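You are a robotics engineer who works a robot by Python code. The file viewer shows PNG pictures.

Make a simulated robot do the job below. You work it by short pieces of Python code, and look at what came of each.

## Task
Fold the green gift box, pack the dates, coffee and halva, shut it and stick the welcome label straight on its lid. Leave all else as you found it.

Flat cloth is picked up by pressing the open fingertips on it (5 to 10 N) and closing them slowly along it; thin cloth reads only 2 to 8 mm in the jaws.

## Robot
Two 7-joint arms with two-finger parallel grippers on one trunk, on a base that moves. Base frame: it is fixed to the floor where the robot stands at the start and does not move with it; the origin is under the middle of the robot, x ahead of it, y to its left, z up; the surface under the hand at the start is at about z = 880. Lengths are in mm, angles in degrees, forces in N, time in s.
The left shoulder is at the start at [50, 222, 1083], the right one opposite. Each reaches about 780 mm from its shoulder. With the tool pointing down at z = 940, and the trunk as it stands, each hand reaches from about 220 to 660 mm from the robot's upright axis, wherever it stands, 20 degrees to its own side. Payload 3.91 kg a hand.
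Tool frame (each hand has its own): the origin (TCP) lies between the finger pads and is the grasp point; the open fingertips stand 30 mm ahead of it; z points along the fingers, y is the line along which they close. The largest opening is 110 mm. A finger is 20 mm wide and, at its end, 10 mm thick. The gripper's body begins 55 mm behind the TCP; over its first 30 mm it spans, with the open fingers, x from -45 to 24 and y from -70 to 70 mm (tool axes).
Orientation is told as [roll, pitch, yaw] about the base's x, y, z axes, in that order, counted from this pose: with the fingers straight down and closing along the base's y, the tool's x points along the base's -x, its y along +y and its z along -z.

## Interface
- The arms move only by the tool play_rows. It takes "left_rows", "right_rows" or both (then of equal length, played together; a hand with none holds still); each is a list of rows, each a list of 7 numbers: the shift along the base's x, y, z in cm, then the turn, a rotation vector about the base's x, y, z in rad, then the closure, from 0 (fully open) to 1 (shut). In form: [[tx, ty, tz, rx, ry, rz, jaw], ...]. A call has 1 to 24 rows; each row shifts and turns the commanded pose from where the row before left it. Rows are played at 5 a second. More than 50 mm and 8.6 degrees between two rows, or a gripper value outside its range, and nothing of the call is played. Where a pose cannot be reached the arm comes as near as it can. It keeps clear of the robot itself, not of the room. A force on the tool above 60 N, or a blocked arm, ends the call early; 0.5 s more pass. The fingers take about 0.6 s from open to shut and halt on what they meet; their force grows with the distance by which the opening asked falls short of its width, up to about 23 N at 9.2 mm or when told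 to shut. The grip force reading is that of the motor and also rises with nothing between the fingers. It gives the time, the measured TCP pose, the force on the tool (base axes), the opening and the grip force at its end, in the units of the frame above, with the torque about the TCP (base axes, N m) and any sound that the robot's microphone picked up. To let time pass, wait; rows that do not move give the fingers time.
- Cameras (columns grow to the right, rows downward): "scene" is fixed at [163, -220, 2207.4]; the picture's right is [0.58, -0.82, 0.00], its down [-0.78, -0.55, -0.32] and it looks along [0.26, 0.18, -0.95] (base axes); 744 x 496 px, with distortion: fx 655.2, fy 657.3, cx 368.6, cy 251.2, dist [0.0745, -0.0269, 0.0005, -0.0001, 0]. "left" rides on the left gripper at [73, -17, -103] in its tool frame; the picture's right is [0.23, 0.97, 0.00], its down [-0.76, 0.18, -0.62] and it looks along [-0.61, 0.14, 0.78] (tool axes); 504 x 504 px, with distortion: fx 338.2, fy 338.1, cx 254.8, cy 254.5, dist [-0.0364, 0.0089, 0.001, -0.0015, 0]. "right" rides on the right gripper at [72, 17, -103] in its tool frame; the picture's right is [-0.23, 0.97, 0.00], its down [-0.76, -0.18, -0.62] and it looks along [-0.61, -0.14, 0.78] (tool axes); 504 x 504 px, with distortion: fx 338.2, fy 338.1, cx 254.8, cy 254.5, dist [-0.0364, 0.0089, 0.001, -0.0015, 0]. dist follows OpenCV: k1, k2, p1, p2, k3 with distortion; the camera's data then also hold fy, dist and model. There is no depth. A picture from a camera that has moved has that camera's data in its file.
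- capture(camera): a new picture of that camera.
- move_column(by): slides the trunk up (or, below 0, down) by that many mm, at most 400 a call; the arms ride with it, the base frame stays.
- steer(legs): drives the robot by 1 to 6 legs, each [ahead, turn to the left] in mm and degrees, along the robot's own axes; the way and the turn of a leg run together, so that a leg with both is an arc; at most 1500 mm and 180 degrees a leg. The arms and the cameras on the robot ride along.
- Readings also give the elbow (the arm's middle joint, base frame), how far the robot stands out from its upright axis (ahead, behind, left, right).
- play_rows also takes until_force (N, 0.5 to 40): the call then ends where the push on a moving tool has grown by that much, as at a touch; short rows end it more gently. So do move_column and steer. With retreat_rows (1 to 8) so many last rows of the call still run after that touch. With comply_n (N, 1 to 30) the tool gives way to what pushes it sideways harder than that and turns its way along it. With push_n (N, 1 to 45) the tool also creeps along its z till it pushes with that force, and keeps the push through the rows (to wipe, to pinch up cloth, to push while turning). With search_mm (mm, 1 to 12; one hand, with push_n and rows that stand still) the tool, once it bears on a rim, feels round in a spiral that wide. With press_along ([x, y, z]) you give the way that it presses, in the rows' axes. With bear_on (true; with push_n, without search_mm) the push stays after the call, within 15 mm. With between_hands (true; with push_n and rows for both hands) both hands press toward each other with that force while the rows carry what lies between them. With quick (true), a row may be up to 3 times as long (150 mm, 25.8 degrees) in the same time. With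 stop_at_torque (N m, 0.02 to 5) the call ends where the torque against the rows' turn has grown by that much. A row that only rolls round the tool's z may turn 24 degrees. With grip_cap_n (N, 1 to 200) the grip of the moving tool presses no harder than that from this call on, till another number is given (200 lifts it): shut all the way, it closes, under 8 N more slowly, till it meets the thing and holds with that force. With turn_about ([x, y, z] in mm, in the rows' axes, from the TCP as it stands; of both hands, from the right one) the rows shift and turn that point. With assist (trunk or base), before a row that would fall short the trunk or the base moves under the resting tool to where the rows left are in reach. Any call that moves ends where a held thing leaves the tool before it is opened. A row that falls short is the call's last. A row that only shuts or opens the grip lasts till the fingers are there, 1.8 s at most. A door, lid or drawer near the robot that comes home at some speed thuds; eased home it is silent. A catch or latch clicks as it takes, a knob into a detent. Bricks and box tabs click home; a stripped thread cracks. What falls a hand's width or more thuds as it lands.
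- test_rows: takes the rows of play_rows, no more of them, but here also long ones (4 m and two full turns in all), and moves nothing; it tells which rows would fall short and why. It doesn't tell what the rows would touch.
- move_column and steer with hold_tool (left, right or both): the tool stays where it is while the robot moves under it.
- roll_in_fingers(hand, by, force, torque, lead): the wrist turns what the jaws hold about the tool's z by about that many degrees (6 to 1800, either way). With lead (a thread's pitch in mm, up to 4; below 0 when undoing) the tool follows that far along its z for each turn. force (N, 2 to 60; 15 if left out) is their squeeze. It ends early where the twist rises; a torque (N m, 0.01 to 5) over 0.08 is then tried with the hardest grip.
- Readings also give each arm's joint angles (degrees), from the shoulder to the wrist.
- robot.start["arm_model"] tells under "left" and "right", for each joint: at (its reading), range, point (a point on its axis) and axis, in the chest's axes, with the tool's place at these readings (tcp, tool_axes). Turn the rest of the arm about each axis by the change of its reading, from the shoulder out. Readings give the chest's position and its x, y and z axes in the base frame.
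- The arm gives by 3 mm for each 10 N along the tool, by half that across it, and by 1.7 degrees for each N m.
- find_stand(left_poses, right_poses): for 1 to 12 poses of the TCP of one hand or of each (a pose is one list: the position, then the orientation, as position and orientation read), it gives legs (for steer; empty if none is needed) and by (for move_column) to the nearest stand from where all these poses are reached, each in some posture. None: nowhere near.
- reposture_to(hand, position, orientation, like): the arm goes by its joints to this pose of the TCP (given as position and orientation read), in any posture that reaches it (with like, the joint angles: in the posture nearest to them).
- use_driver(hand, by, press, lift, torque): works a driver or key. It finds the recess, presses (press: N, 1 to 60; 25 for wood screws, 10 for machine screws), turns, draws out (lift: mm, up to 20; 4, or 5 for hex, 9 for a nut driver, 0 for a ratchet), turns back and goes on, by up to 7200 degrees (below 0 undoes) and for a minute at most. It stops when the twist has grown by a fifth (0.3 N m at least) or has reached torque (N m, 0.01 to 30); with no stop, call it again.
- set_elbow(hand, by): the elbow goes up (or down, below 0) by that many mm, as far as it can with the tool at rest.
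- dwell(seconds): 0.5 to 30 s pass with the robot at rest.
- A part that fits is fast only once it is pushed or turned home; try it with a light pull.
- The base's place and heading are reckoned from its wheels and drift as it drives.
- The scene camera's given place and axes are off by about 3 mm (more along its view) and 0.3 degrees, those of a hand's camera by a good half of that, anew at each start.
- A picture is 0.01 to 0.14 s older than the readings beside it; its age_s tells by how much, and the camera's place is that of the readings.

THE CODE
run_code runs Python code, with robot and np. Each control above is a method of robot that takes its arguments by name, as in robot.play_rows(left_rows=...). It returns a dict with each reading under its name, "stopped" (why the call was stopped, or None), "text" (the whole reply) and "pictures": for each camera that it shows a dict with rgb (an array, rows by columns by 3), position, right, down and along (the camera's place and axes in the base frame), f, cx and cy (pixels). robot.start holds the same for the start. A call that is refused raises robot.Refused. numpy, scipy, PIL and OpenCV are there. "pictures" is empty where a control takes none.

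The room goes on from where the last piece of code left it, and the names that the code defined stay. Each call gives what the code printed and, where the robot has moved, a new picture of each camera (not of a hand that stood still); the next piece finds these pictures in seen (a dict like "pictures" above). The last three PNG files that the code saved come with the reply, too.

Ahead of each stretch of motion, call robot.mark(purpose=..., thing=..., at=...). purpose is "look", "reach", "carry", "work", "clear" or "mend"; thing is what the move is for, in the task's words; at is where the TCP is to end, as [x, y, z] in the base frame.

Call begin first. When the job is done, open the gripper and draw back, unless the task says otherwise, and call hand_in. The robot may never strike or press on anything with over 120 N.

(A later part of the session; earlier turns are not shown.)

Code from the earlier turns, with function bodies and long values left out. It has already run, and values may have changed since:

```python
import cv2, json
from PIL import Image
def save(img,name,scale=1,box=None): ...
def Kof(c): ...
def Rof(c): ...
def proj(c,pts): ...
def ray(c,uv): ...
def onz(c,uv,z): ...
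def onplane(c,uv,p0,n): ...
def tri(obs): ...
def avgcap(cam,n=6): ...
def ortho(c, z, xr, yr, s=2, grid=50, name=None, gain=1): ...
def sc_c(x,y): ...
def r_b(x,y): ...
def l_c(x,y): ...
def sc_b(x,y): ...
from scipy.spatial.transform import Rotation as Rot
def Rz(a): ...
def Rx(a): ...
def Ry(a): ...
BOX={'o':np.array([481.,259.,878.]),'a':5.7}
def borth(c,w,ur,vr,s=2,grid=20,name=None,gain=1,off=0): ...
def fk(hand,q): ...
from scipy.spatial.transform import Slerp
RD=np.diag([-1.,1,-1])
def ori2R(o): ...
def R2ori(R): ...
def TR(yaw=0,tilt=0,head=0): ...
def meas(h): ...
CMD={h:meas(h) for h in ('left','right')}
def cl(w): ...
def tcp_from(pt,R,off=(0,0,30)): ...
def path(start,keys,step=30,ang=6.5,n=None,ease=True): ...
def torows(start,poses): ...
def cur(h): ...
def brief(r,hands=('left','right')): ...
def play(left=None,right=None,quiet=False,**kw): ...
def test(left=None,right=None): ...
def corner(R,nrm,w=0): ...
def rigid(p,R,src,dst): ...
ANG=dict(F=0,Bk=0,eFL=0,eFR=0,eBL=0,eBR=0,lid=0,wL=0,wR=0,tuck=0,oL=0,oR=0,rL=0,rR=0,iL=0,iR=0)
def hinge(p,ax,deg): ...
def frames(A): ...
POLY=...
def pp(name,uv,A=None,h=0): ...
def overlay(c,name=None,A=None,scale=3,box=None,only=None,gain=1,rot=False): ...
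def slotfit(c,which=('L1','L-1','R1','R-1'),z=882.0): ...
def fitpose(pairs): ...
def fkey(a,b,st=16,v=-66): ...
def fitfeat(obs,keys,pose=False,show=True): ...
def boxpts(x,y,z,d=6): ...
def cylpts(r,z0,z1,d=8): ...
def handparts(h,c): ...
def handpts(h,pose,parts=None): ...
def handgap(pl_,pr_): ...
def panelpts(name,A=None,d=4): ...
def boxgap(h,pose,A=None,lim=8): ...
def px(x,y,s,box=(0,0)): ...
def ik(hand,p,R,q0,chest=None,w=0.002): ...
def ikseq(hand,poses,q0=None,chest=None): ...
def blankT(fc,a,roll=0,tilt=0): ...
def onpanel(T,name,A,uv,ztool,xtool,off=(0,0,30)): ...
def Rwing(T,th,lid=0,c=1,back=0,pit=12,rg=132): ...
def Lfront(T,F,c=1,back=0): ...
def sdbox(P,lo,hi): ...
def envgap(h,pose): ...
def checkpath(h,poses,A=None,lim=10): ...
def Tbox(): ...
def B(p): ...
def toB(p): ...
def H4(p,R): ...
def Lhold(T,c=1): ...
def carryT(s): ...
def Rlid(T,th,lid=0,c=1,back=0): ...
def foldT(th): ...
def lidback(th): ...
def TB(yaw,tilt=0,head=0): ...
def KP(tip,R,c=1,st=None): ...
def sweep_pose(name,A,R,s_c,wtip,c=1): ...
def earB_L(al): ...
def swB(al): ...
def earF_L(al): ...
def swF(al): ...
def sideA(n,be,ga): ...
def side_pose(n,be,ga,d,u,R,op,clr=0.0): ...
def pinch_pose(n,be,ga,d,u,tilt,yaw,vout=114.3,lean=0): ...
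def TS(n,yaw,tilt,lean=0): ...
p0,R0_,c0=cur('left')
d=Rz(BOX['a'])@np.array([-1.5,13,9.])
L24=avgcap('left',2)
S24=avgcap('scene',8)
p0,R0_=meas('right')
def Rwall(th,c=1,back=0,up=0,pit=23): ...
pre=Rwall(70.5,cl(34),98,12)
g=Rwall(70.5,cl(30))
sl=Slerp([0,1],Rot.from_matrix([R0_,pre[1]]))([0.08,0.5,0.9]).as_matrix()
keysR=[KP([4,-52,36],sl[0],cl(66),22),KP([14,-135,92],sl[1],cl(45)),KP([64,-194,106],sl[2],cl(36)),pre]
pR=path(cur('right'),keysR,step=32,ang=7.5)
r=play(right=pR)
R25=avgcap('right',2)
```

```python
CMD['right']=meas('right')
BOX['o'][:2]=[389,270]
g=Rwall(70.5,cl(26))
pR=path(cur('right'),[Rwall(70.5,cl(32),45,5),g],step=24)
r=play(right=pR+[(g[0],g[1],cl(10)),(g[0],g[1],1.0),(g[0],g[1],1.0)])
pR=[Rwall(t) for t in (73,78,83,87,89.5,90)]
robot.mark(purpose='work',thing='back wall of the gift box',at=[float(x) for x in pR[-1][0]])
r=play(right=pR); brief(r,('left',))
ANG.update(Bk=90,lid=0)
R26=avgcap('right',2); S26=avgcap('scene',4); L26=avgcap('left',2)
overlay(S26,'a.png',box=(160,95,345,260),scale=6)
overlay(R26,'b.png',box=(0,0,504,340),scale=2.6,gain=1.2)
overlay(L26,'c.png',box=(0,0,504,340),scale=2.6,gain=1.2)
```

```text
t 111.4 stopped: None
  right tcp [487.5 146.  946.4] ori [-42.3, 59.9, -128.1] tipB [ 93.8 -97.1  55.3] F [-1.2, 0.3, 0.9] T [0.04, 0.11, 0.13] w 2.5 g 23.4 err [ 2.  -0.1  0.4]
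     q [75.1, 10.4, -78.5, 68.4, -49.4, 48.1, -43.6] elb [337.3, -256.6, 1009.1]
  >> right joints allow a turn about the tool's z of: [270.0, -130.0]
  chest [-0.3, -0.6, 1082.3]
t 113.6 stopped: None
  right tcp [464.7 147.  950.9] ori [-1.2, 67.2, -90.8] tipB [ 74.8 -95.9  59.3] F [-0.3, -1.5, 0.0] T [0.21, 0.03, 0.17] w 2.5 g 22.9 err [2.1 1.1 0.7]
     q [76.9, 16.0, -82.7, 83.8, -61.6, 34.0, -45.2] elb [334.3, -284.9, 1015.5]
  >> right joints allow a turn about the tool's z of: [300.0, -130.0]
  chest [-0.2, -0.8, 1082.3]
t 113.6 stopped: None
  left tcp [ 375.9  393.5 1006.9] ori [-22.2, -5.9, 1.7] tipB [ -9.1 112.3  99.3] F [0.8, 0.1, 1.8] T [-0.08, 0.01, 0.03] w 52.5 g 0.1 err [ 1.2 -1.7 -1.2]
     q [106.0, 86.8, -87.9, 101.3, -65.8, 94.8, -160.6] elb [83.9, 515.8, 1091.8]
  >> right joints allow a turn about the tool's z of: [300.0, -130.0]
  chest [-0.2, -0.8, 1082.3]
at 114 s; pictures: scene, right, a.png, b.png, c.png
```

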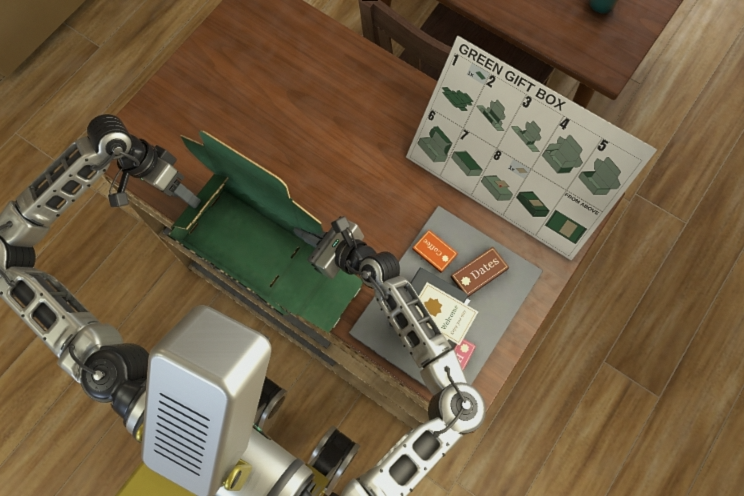

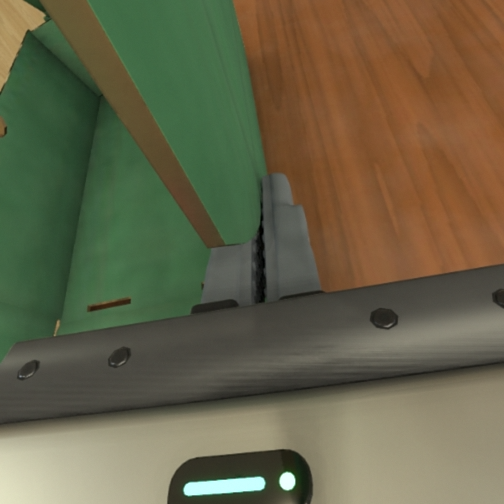

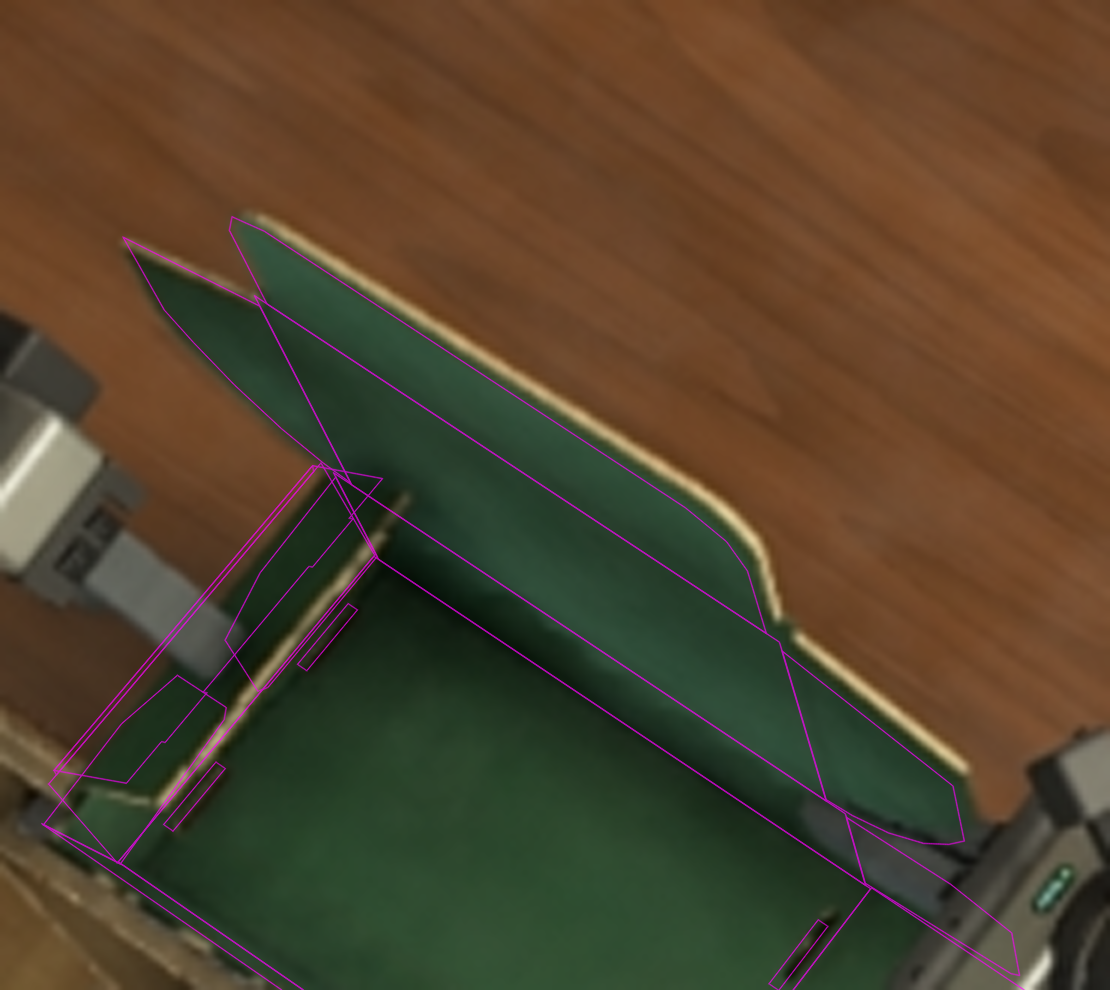

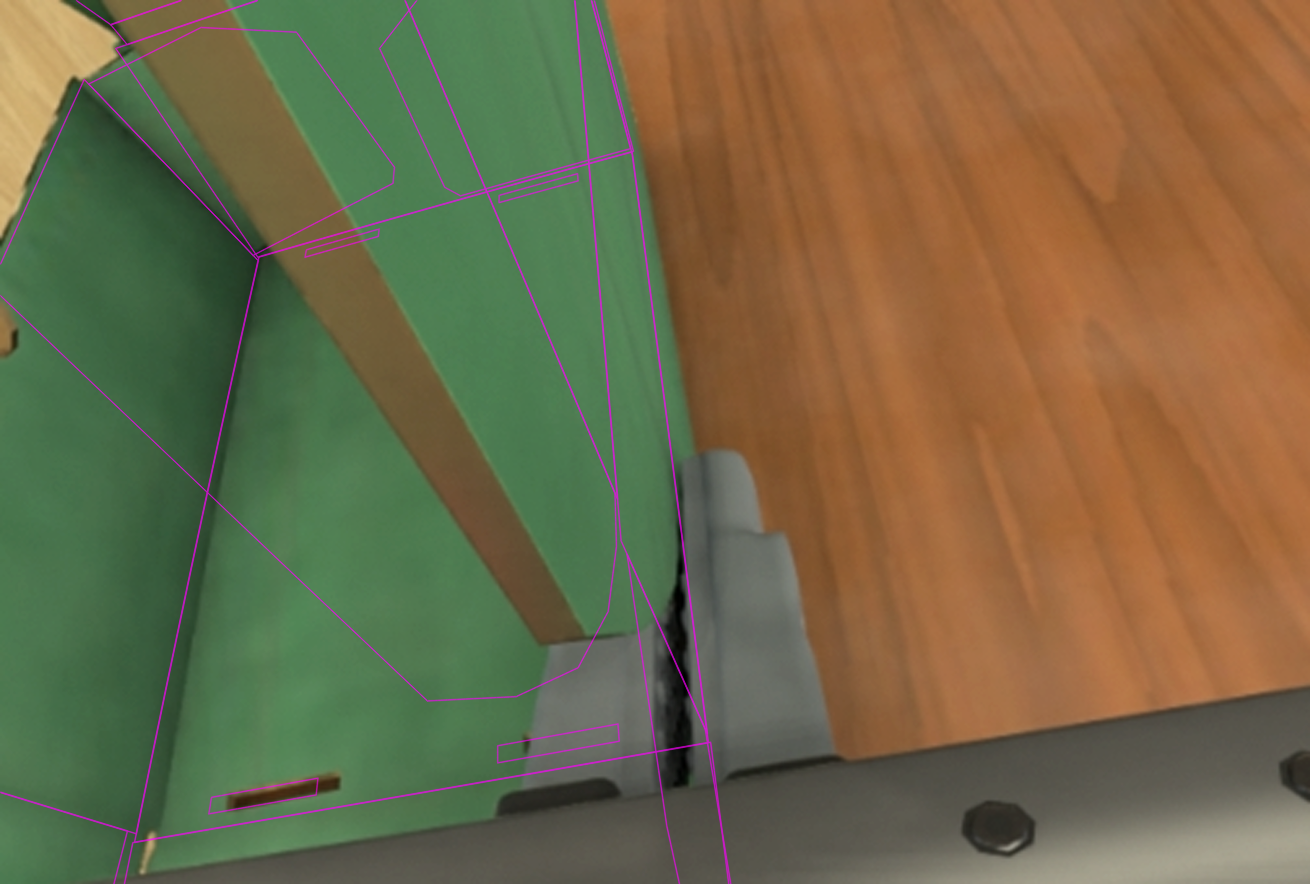

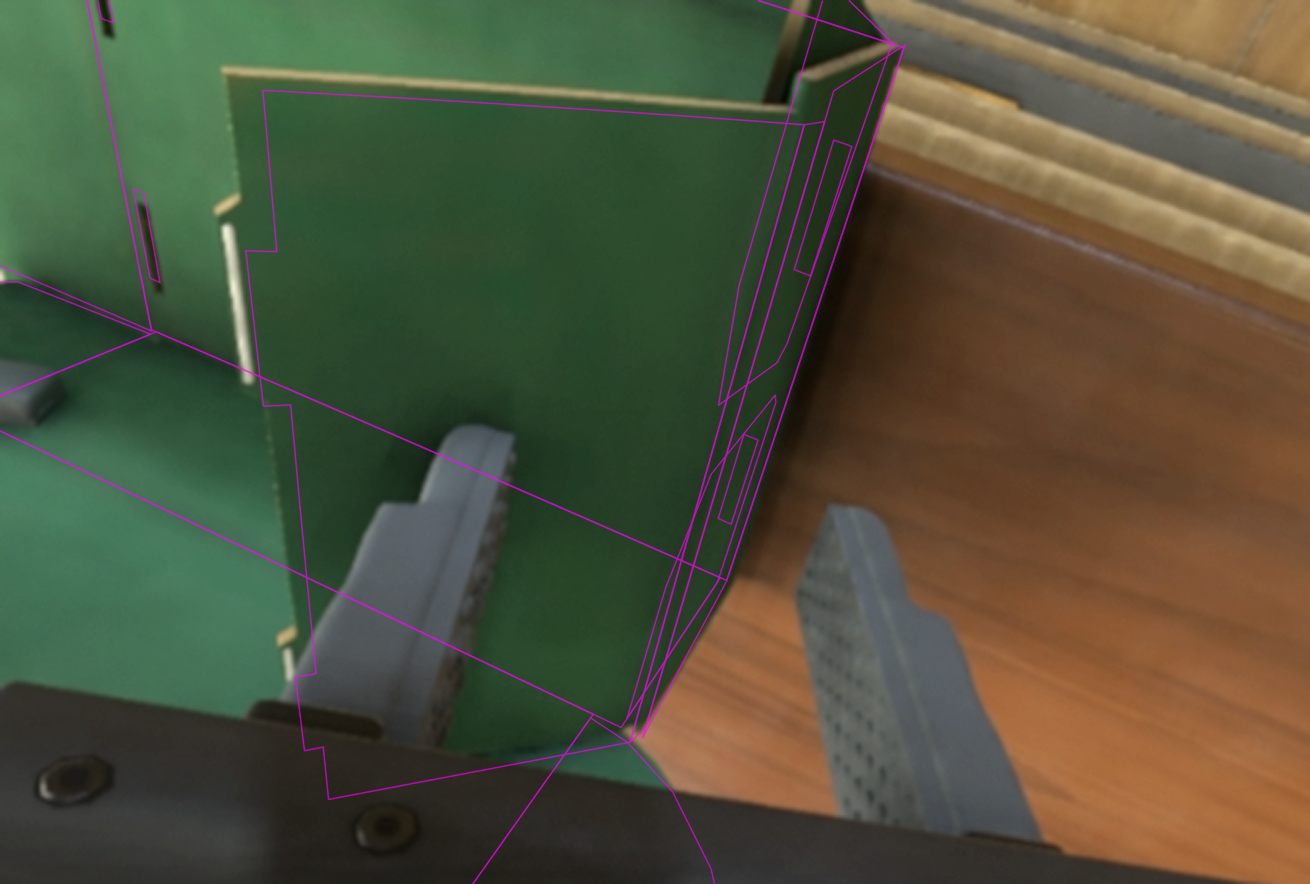

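```python
CMD['left']=meas('left')
holdR=cur('right'); holdR=(holdR[0]-[0,0,2.5],holdR[1],1)
BOX['o'][:2]=[390.5,268.5]; BOX['a']=1.2
LS2=[side_pose('L',89,64,43,-2,TS('L',0,22,6),52)]
for ga,d,tilt in [(82,42,22),(100,43,20),(120,45,15),(140,49,9),(156,53,4)]:
    LS2.append(pinch_pose('L',89.5,ga,d,0,tilt,0,vout=114.8,lean=6))
for k,A in LS2: print(toB(k[0]+k[1][:,2]*30),round(110*(1-k[2])),[g for g in boxgap('left',k,A,12)[0] if g[0]!='finger'])
pS=path(cur('left'),[k+(11,) for k,A in LS2],ang=4)
print(len(pS)); test(left=pS)
robot.mark(purpose='work',thing='left inner wall of the gift box',at=[float(x) for x in pS[-1][0]])
r=play(left=pS,right=[holdR])
ANG.update(LS2[-1][1])
R27=avgcap('right',2); S27=avgcap('scene',4); L27=avgcap('left',2)
overlay(S27,'a.png',box=(130,95,345,280),scale=6)
overlay(L27,'c.png',box=(0,0,504,340),scale=2.6,gain=1.2)
```

```text
[ -0.9 100.5  91.6] 52 []
[ 1.  91.3 77.7] 51 []
[ 0.9 90.3 64.3] 52 []
[ 0.7 91.4 50.8] 48 []
[ 0.3 94.6 37.4] 41 []
[ 0.1 99.3 27.4] 31 []
10
every row is in reach
t 116.1 stopped: None
  left tcp [385.1 367.2 958.2] ori [-5.7, -7.2, 0.7] tipB [ 0.4 95.8 48.6] F [-2.0, -1.0, 45.7] T [-0.74, 0.25, -0.12] w 38.8 g 20.9 err [-0.3 -2.6 21. ]
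     q [101.2, 82.2, -89.9, 112.0, -83.0, 90.8, -149.2] elb [109.4, 513.8, 1093.6]
  right tcp [465.  146.1 949.2] ori [1.2, 66.9, -88.9] tipB [ 72.6 -96.3  57.4] F [3.3, 1.9, 3.2] T [-0.02, -0.09, 0.03] w 2.9 g 23.2 err [2.4 0.2 1.5]
     q [76.9, 15.8, -83.1, 83.6, -62.2, 33.6, -45.4] elb [333.6, -287.0, 1018.7]
  >> left joints allow a turn about the tool's z of: [20.0, -320.0]
  >> right joints allow a turn about the tool's z of: [300.0, -130.0]
  chest [-1.4, -1.3, 1082.0]
at 116 s; pictures: scene, left, a.png, c.png
```

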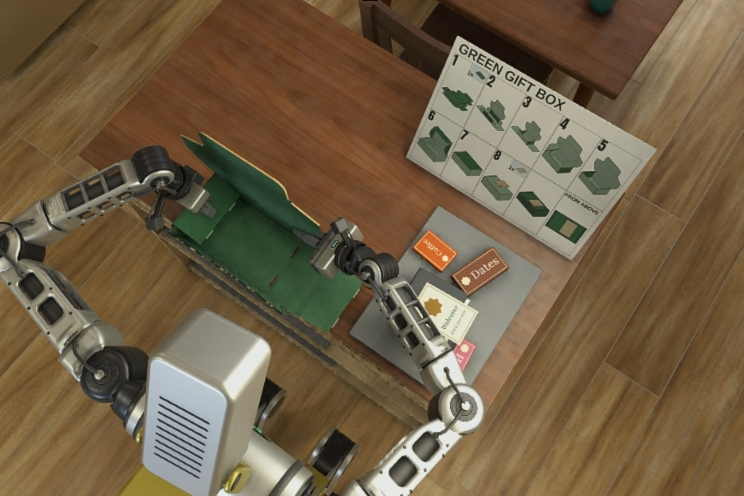

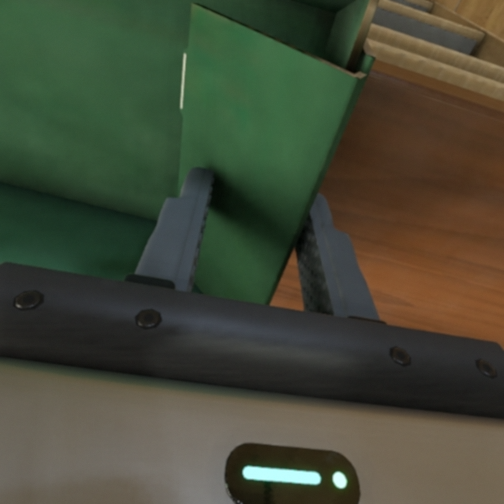

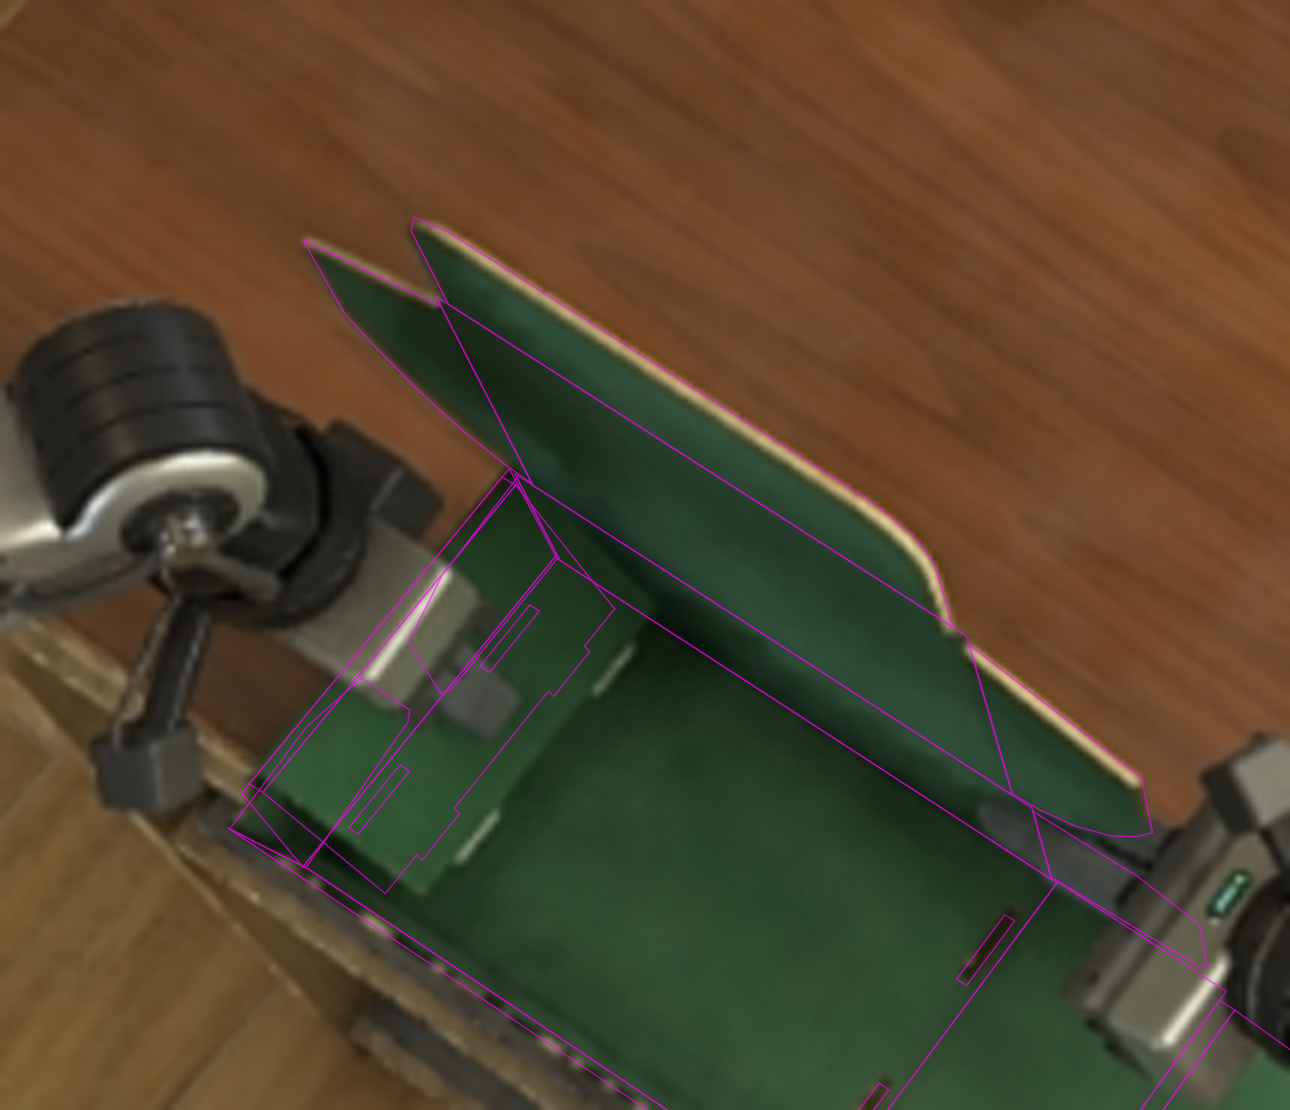

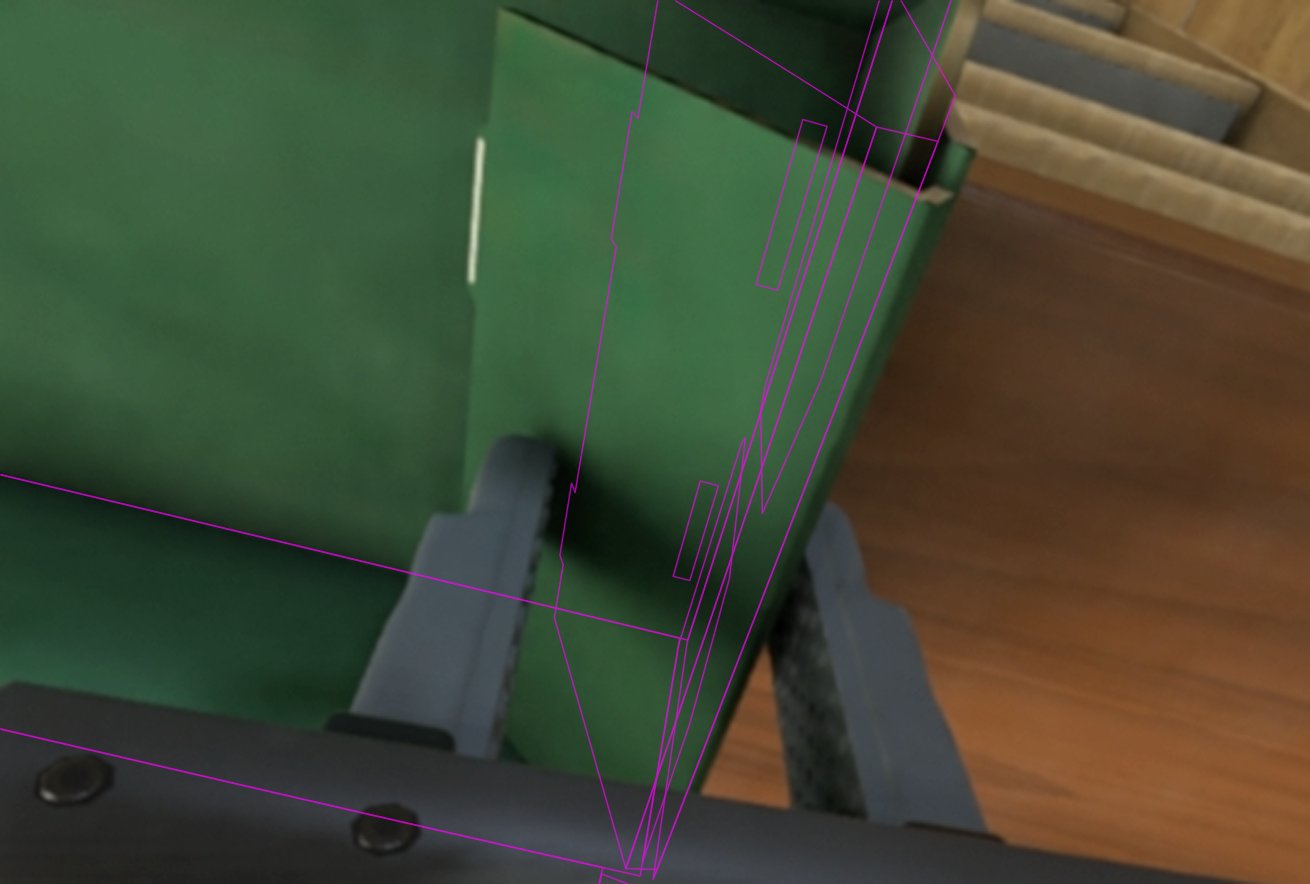

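```python
L27=avgcap('left',6); R27=avgcap('right',6); S27=avgcap('scene',10)
def crop(c,box,s,gain=1):
    x0,y0,x1,y1=box; im=cv2.resize(c['rgb'][y0:y1,x0:x1],None,fx=s,fy=s,interpolation=cv2.INTER_CUBIC); return np.clip(im*float(gain),0,255).astype(np.uint8)
Image.fromarray(np.hstack([crop(L27,(315,0,405,120),8,1.5),crop(L26,(270,0,360,120),8,1.5)])).save('a.png')
Image.fromarray(np.hstack([crop(R27,(0,0,110,140),6,1.3),crop(R26,(0,0,110,140),6,1.3)])).save('b.png')
sb=(130,95)
obs=[(L27,'iL',(-65.5,263),px(499,12,2.6),-1),(L27,'iL',(-68.5,192.5),px(928,198,2.6),0),(L27,'oL',(-72.5,186),px(962,143,2.6),0),(L27,'iL',(-47.5,266),px(481,139,2.6),-1),(L27,'iL',(-27.5,266),px(471,283,2.6),-1),(S27,'iL',(-65.5,263),px(421,893,6,sb),0),(S27,'iL',(37.5,266),px(615,670,6,sb),0),(S27,'iL',(-37.5,266),px(478,838,6,sb),0),(S27,'slotR1',(37.5,-106.5),px(987,950,6,sb),1)]
ANG.update(rL=35,iL=93)
x=fitfeat(obs,['oL','rL','iL']); x=fitfeat(obs,['oL','rL','iL'],pose=True)
```

```text
{'oL': np.float64(88.2), 'rL': np.float64(9.0), 'iL': np.float64(123.3)} res [  0.5 -12.9   9.8 -14.1   3.6 -16.4  -1.   -6.3  -0.2  -8.8  -2.3   0.7  -3.    0.6  -2.3   0.2  -0.3  -0.2]
{'oL': np.float64(87.3), 'rL': np.float64(24.5), 'iL': np.float64(109.7), 'x': np.float64(393.8), 'y': np.float64(267.9), 'a': np.float64(1.0)} res [ 0.5 -1.4 -0.2  0.1 -0.1  0.3 -0.8  2.5 -0.1 -2.1 -1.1 -0.4 -1.7 -0.3 -1.  -0.8  0.8 -1.1]
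at 116 s; pictures: a.png, b.png
```

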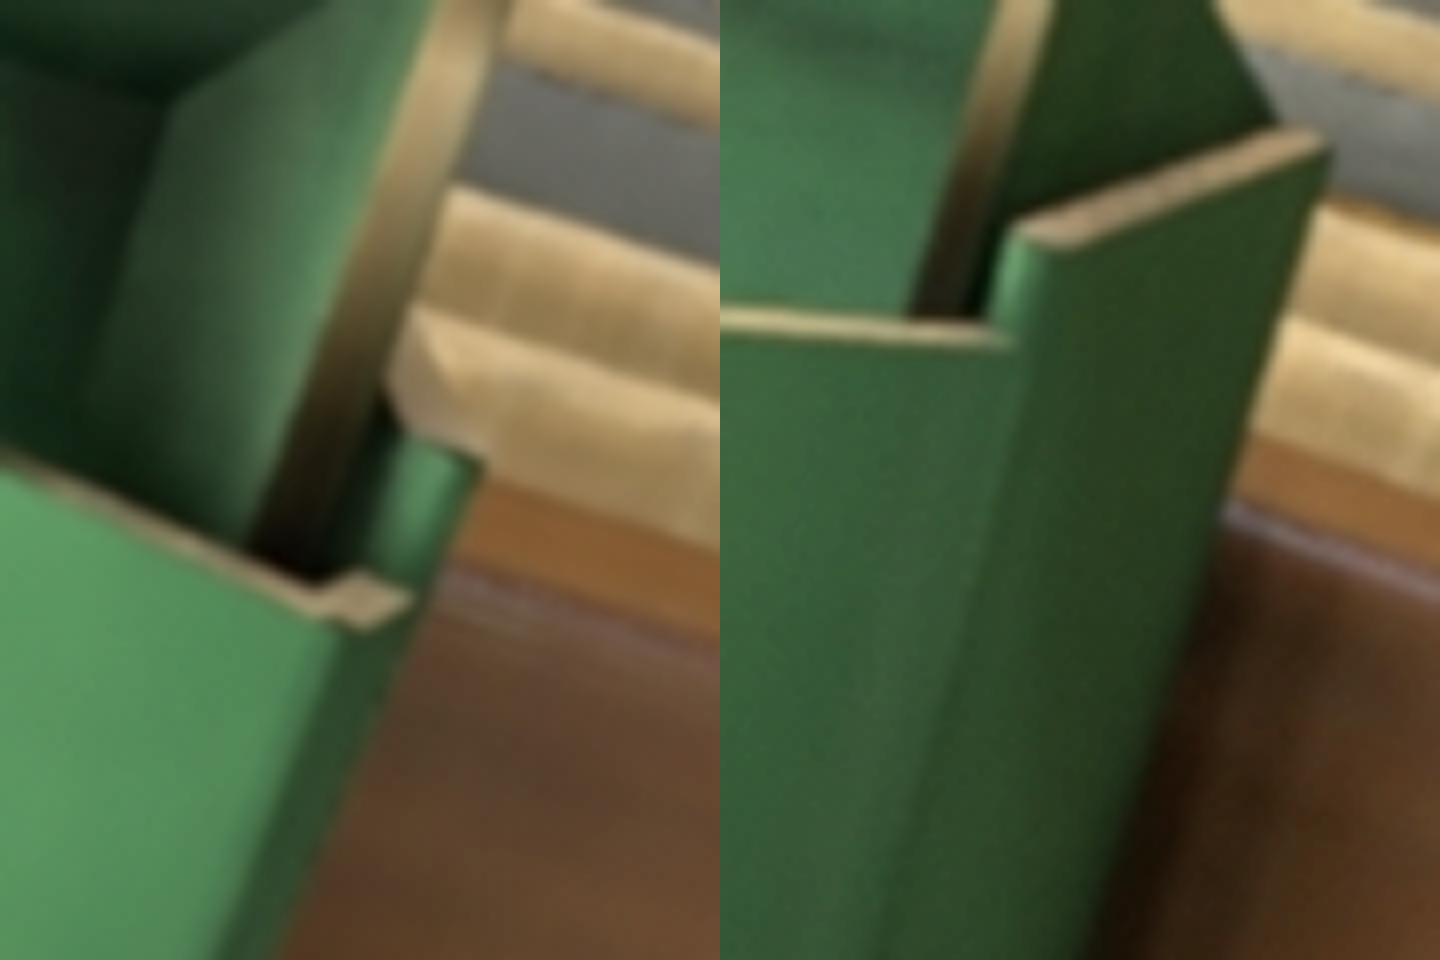

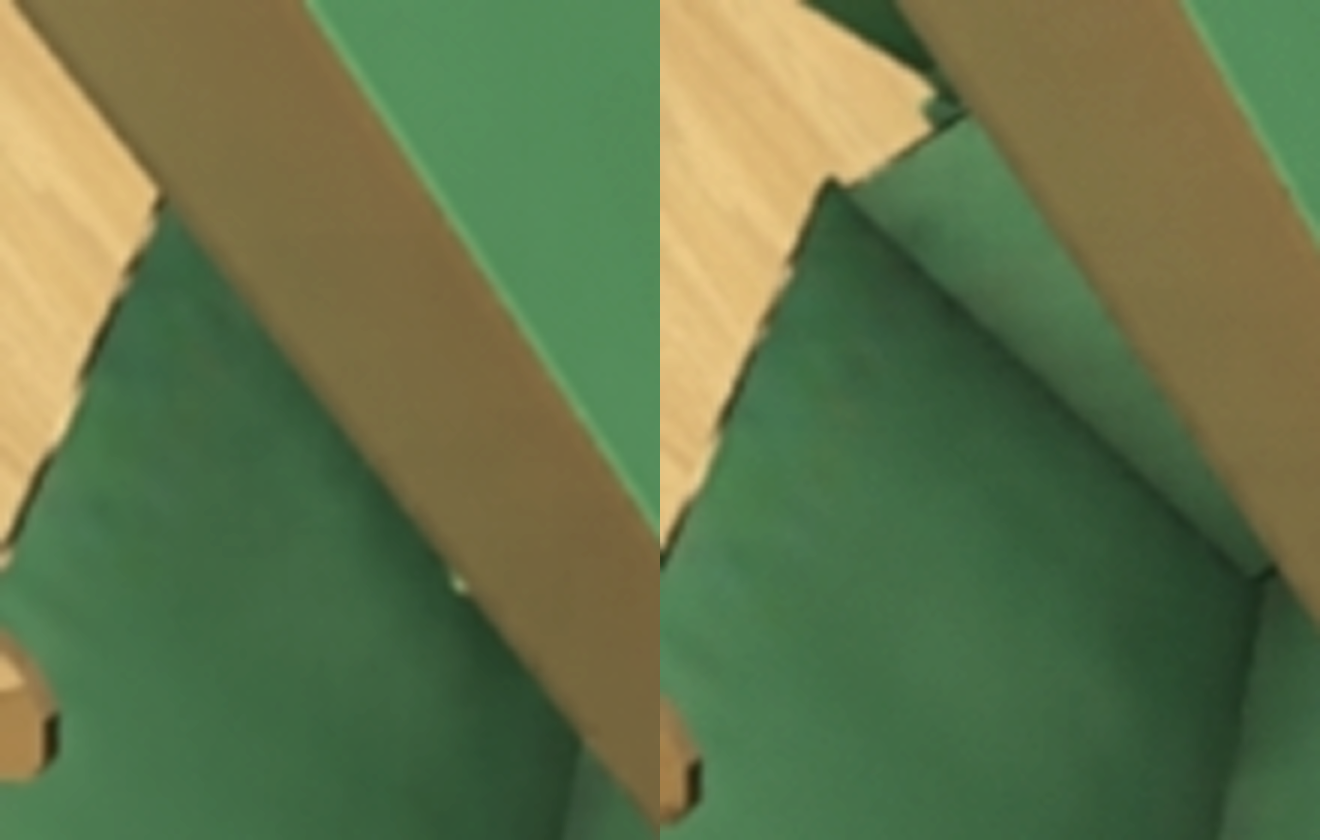

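```python
import inspect
cL=avgcap('left',4); cR=avgcap('right',4); cS=avgcap('scene',4)
Image.fromarray(crop(cL,(0,0,504,504),2)).save('a.png')
Image.fromarray(crop(cR,(0,0,504,504),2)).save('b.png')
Image.fromarray(crop(cS,(0,150,450,496),2.5)).save('c.png')
print(POLY)
```

```text
{'base': [(-72, -112.7), (72, -112.7), (72, 112.7), (-72, 112.7)], 'F': [(-72, -110.5), (-143.5, -110.5), (-143.5, 110.5), (-72, 110.5)], 'Bk': [(72, -110.5), (145.5, -110.5), (145.5, 110.5), (72, 110.5)], 'lid': [(145.5, -102.5), (284, -102.5), (284, 102.5), (145.5, 102.5)], 'tuck': [(284, -97.5), (331, -97.5), (345, -92), (351, -78), (351, 78), (345, 92), (331, 97.5), (284, 97.5)], 'eFL': [(-74.5, 110.5), (-74.5, 173), (-79, 177), (-126, 177), (-139, 153), (-142, 110.5)], 'eBL': [(74.5, 110.5), (74.5, 173), (79, 177), (126, 177), (139, 153), (142, 110.5)], 'wL': [(147, 102.5), (149, 114), (157, 130), (172, 146), (190, 158), (205, 165.5), (255, 165.5), (277, 102.5)], 'oL': [(-72.5, 112.7), (-72.5, 186), (72.5, 186), (72.5, 112.7)], 'rL': [(-68.5, 186), (-68.5, 192.5), (68.5, 192.5), (68.5, 186)], 'iL': [(-68.5, 192.5), (-65.5, 263), (-48, 263), (-48, 266.5), (-27, 266.5), (-27, 263), (27, 263), (27, 266.5), (48, 266.5), (48, 263), (65.5, 263), (68.5, 192.5)], 'slotL1': [(23, 104.3), (23, 108.6), (52, 108.6), (52, 104.3)], 'slotL-1': [(-23, 104.3), (-23, 108.6), (-52, 108.6), (-52, 104.3)], 'eFR': [(-74.5, -110.5), (-74.5, -173), (-79, -177), (-126, -177), (-139, -153), (-142, -110.5)], 'eBR': [(74.5, -110.5), (74.5, -173), (79, -177), (126, -177), (139, -153), (142, -110.5)], 'wR': [(147, -102.5), (149, -114), (157, -130), (172, -146), (190, -158), (205, -165.5), (255, -165.5), (277, -102.5)], 'oR': [(-72.5, -112.7), (-72.5, -186), (72.5, -186), (72.5, -112.7)], 'rR': [(-68.5, -186), (-68.5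, -192.5), (68.5, -192.5), (68.5, -186)], 'iR': [(-68.5, -192.5), (-65.5, -263), (-48, -263), (-48, -266.5), (-27, -266.5), (-27, -263), (27, -263), (27, -266.5), (48, -266.5), (48, -263), (65.5, -263), (68.5, -192.5)], 'slotR1': [(23, -104.3), (23, -108.6), (52, -108.6), (52, -104.3)], 'slotR-1': [(-23, -104.3), (-23, -108.6), (-52, -108.6), (-52, -104.3)]}
at 116 s; pictures: a.png, b.png, c.png
```

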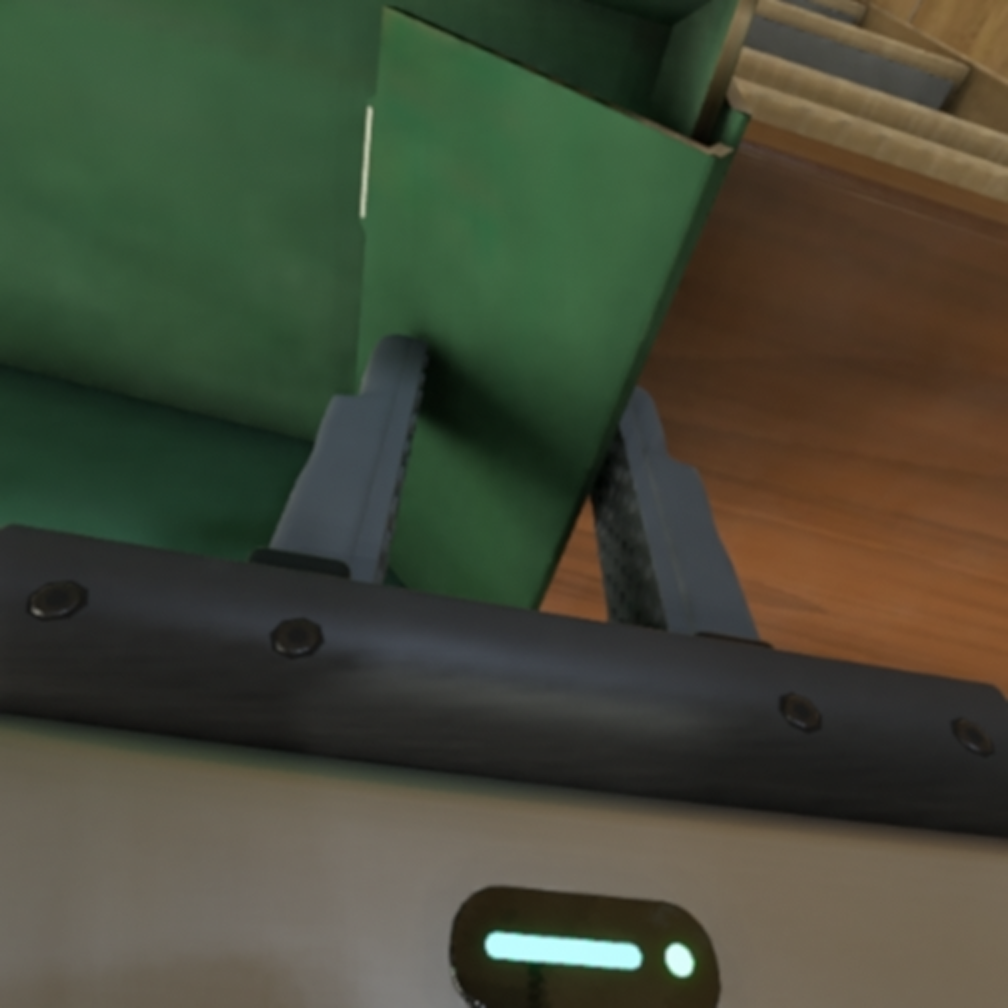

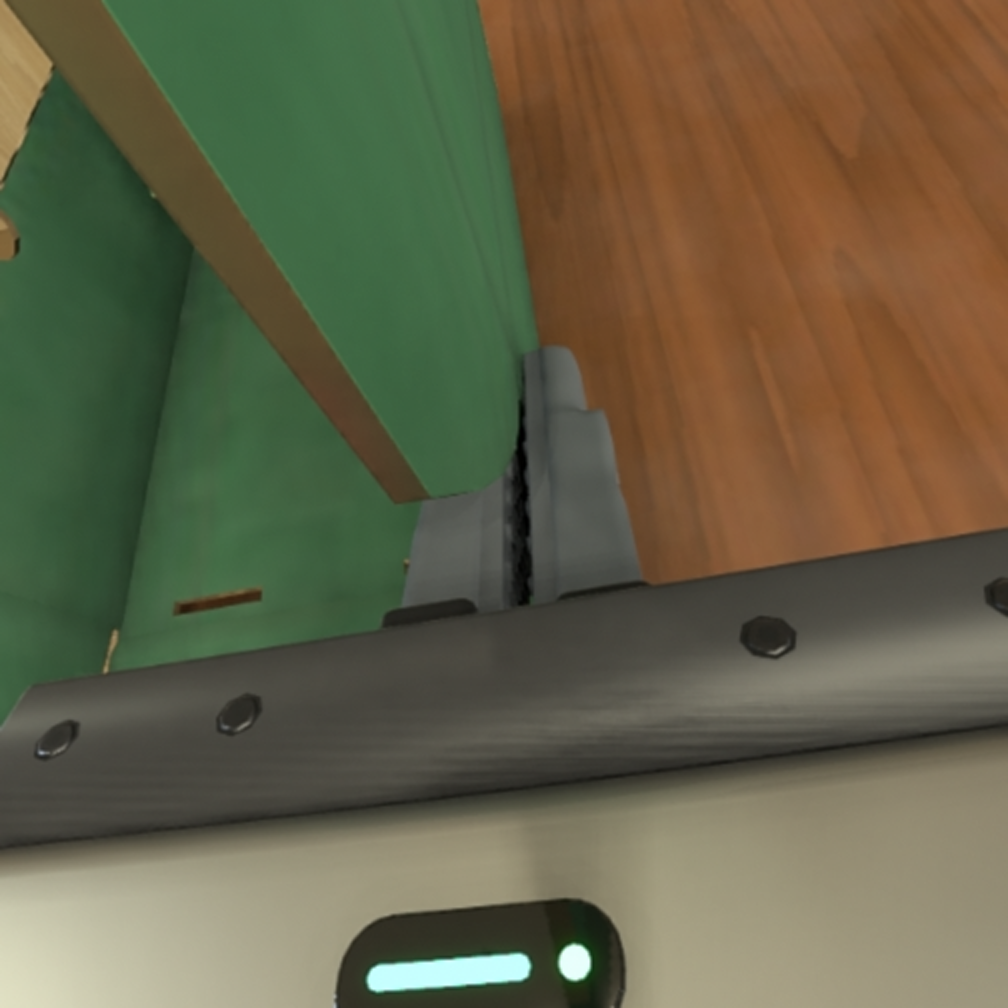

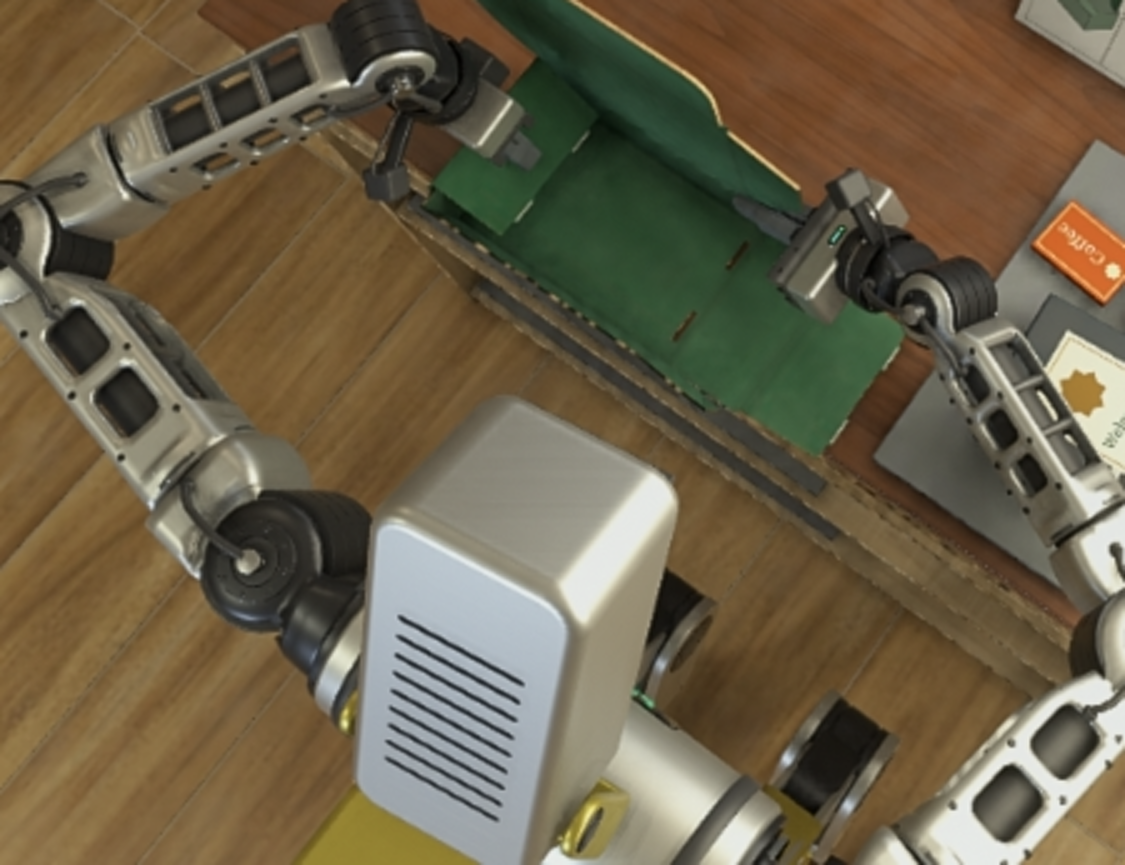

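```python
cL=avgcap('left',8)
Image.fromarray(crop(cL,(300,0,400,110),9,1.6)).save('a.png')
A=dict(ANG,oL=87,rL=25,iL=110,F=80); BOX['o'][:2]=(393.8,267.9); BOX['a']=1.0
overlay(cL,'b.png',A,scale=4,box=(160,0,410,260),only=['F','eFL','oL','rL','iL','base'],gain=1.4)
for k in ['eFL','eBL']:
    print(k, pp(k,POLY[k],A).round(1))
print(pp('rL',POLY['rL'],A).round(1)); print(pp('iL',POLY['iL'],A).round(1))
```

```text
eFL [[-72.4 110.5   4. ]
 [-10.9 110.5  14.8]
 [ -7.7 110.5  19.9]
 [-15.9 110.5  66.2]
 [-41.8 110.5  74.9]
 [-84.2 110.5  70.4]]
eBL [[ 72.  110.5   4. ]
 [  9.5 110.5   4. ]
 [  5.5 110.5   8.5]
 [  5.5 110.5  55.5]
 [ 29.5 110.5  68.5]
 [ 72.  110.5  71.5]]
[[-68.5 116.5  74.7]
 [-68.5 114.1  80.7]
 [ 68.5 114.1  80.7]
 [ 68.5 116.5  74.7]]
[[-68.5 114.1  80.7]
 [-65.5  61.7  33.6]
 [-48.   61.7  33.6]
 [-48.   59.1  31.2]
 [-27.   59.1  31.2]
 [-27.   61.7  33.6]
 [ 27.   61.7  33.6]
 [ 27.   59.1  31.2]
 [ 48.   59.1  31.2]
 [ 48.   61.7  33.6]
 [ 65.5  61.7  33.6]
 [ 68.5 114.1  80.7]]
at 116 s; pictures: a.png, b.png
```

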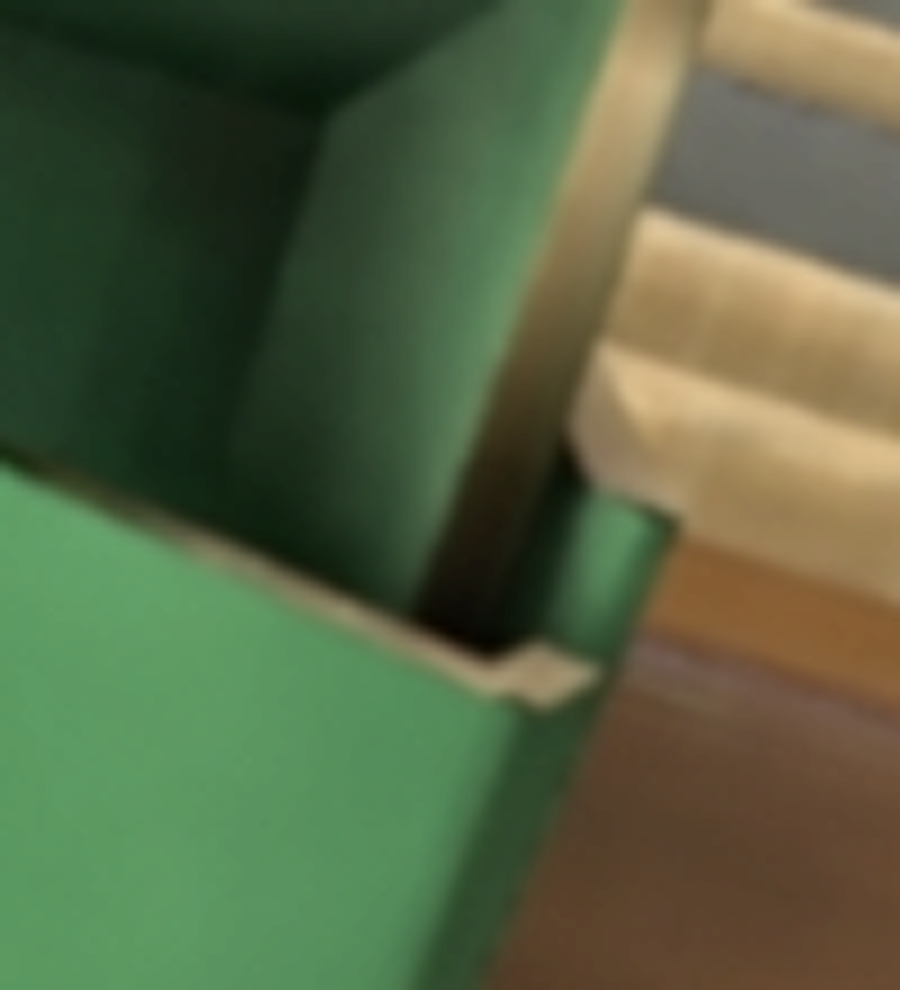

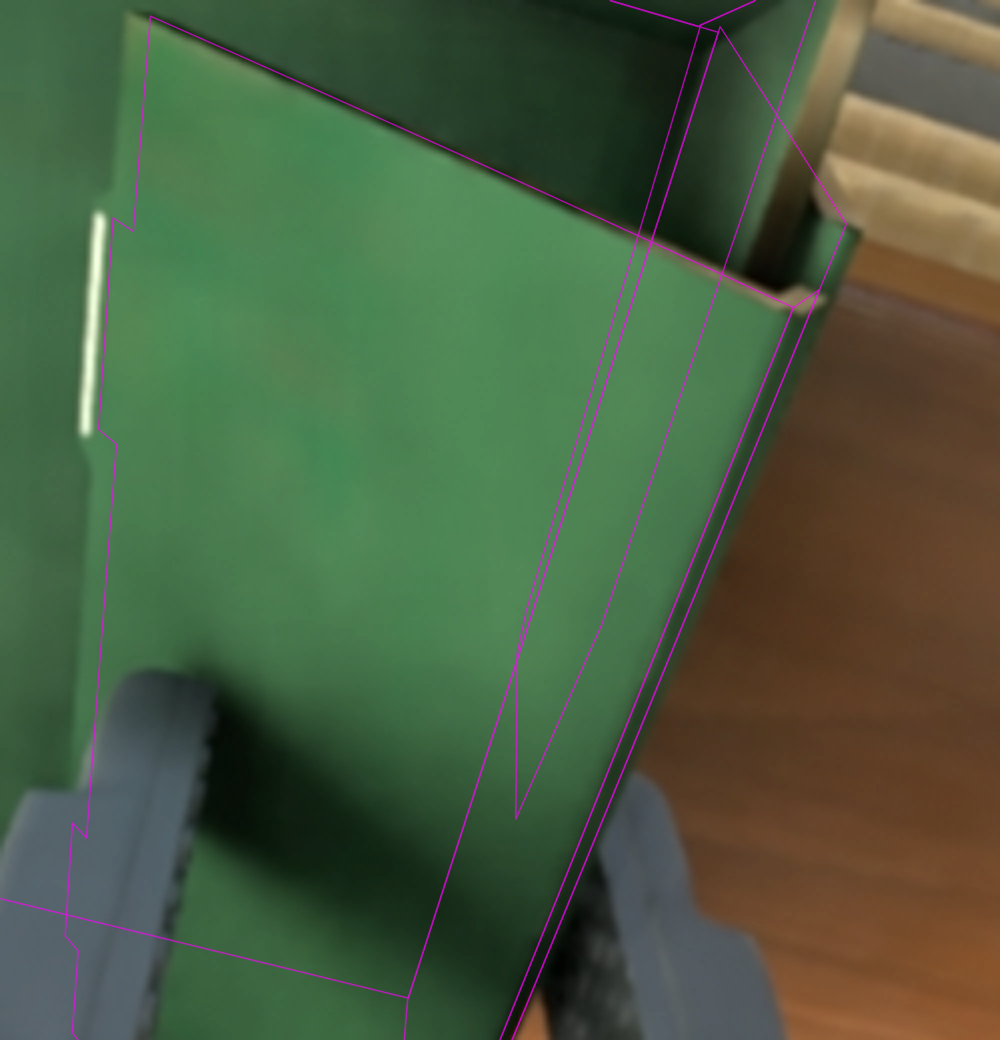

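```python
def cpose(psi,tilt,W,pt,t,st=None,s=1):
    "outer pad's tip edge, at t along it (positive to the back), lies on pt (box frame)"
    R=Rz(BOX['a']+s*psi)@Rx(-s*tilt)@RD
    k=(tcp_from(B(pt),R,(-t,s*W/2,30)),R,cl(W)); return k+(st,) if st else k
def tips(pose,s=1):
    p,R,c=pose[:3]; W=110*(1-c)
    return [toB(p+R@np.array([x,y*W/2,30])).round(1) for y in (s,-s) for x in (10,-10)]
pm,Rm=meas('left')
print(tips((pm,Rm,cl(38.8))))
K0=(pm+[0,1,3],CMD['left'][1],cl(41),14)
K1=cpose(8,15,50,(-25,116.5,57),-10,14)
K2=cpose(16,24,60,(-66,118,58),-10,16)
K3=cpose(26,25,64,(-72.5,119.5,58),6,8)
K4=cpose(34,25,66,(-72.5,119.3,58),6.5,5)
K5=cpose(42,22,66,(-72.5,114.2,58),0,4)
K6=cpose(42,2,48,(-72.5,114.2,38),0,10)
for k in (K0,K1,K2,K3,K4,K5,K6): print(k[0].round(1),tips(k))
pL=path(cur('left'),[K0,K1,K2,K3,K4,K5,K6],n=24)
test(left=pL)
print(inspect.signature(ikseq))
```

```text
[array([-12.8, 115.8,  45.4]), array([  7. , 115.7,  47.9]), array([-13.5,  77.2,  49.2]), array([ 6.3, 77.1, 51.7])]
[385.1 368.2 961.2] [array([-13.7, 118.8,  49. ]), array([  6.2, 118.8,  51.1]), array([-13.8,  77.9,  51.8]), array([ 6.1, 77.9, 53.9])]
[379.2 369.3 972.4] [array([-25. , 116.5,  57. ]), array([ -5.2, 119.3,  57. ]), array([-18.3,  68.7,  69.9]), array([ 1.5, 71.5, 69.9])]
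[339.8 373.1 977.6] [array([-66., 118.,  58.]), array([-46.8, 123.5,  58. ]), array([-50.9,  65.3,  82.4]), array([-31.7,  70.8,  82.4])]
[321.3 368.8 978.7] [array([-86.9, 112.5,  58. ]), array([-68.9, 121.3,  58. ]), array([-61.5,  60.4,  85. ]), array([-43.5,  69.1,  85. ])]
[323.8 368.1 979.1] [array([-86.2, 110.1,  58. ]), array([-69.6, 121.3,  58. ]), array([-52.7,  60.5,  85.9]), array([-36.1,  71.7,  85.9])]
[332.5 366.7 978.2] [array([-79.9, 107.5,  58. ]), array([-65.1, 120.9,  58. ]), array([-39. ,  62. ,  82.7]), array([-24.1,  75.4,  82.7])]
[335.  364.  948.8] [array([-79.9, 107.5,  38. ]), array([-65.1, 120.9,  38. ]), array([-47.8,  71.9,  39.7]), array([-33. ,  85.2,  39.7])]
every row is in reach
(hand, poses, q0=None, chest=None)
at 116 s; pictures: scene
```

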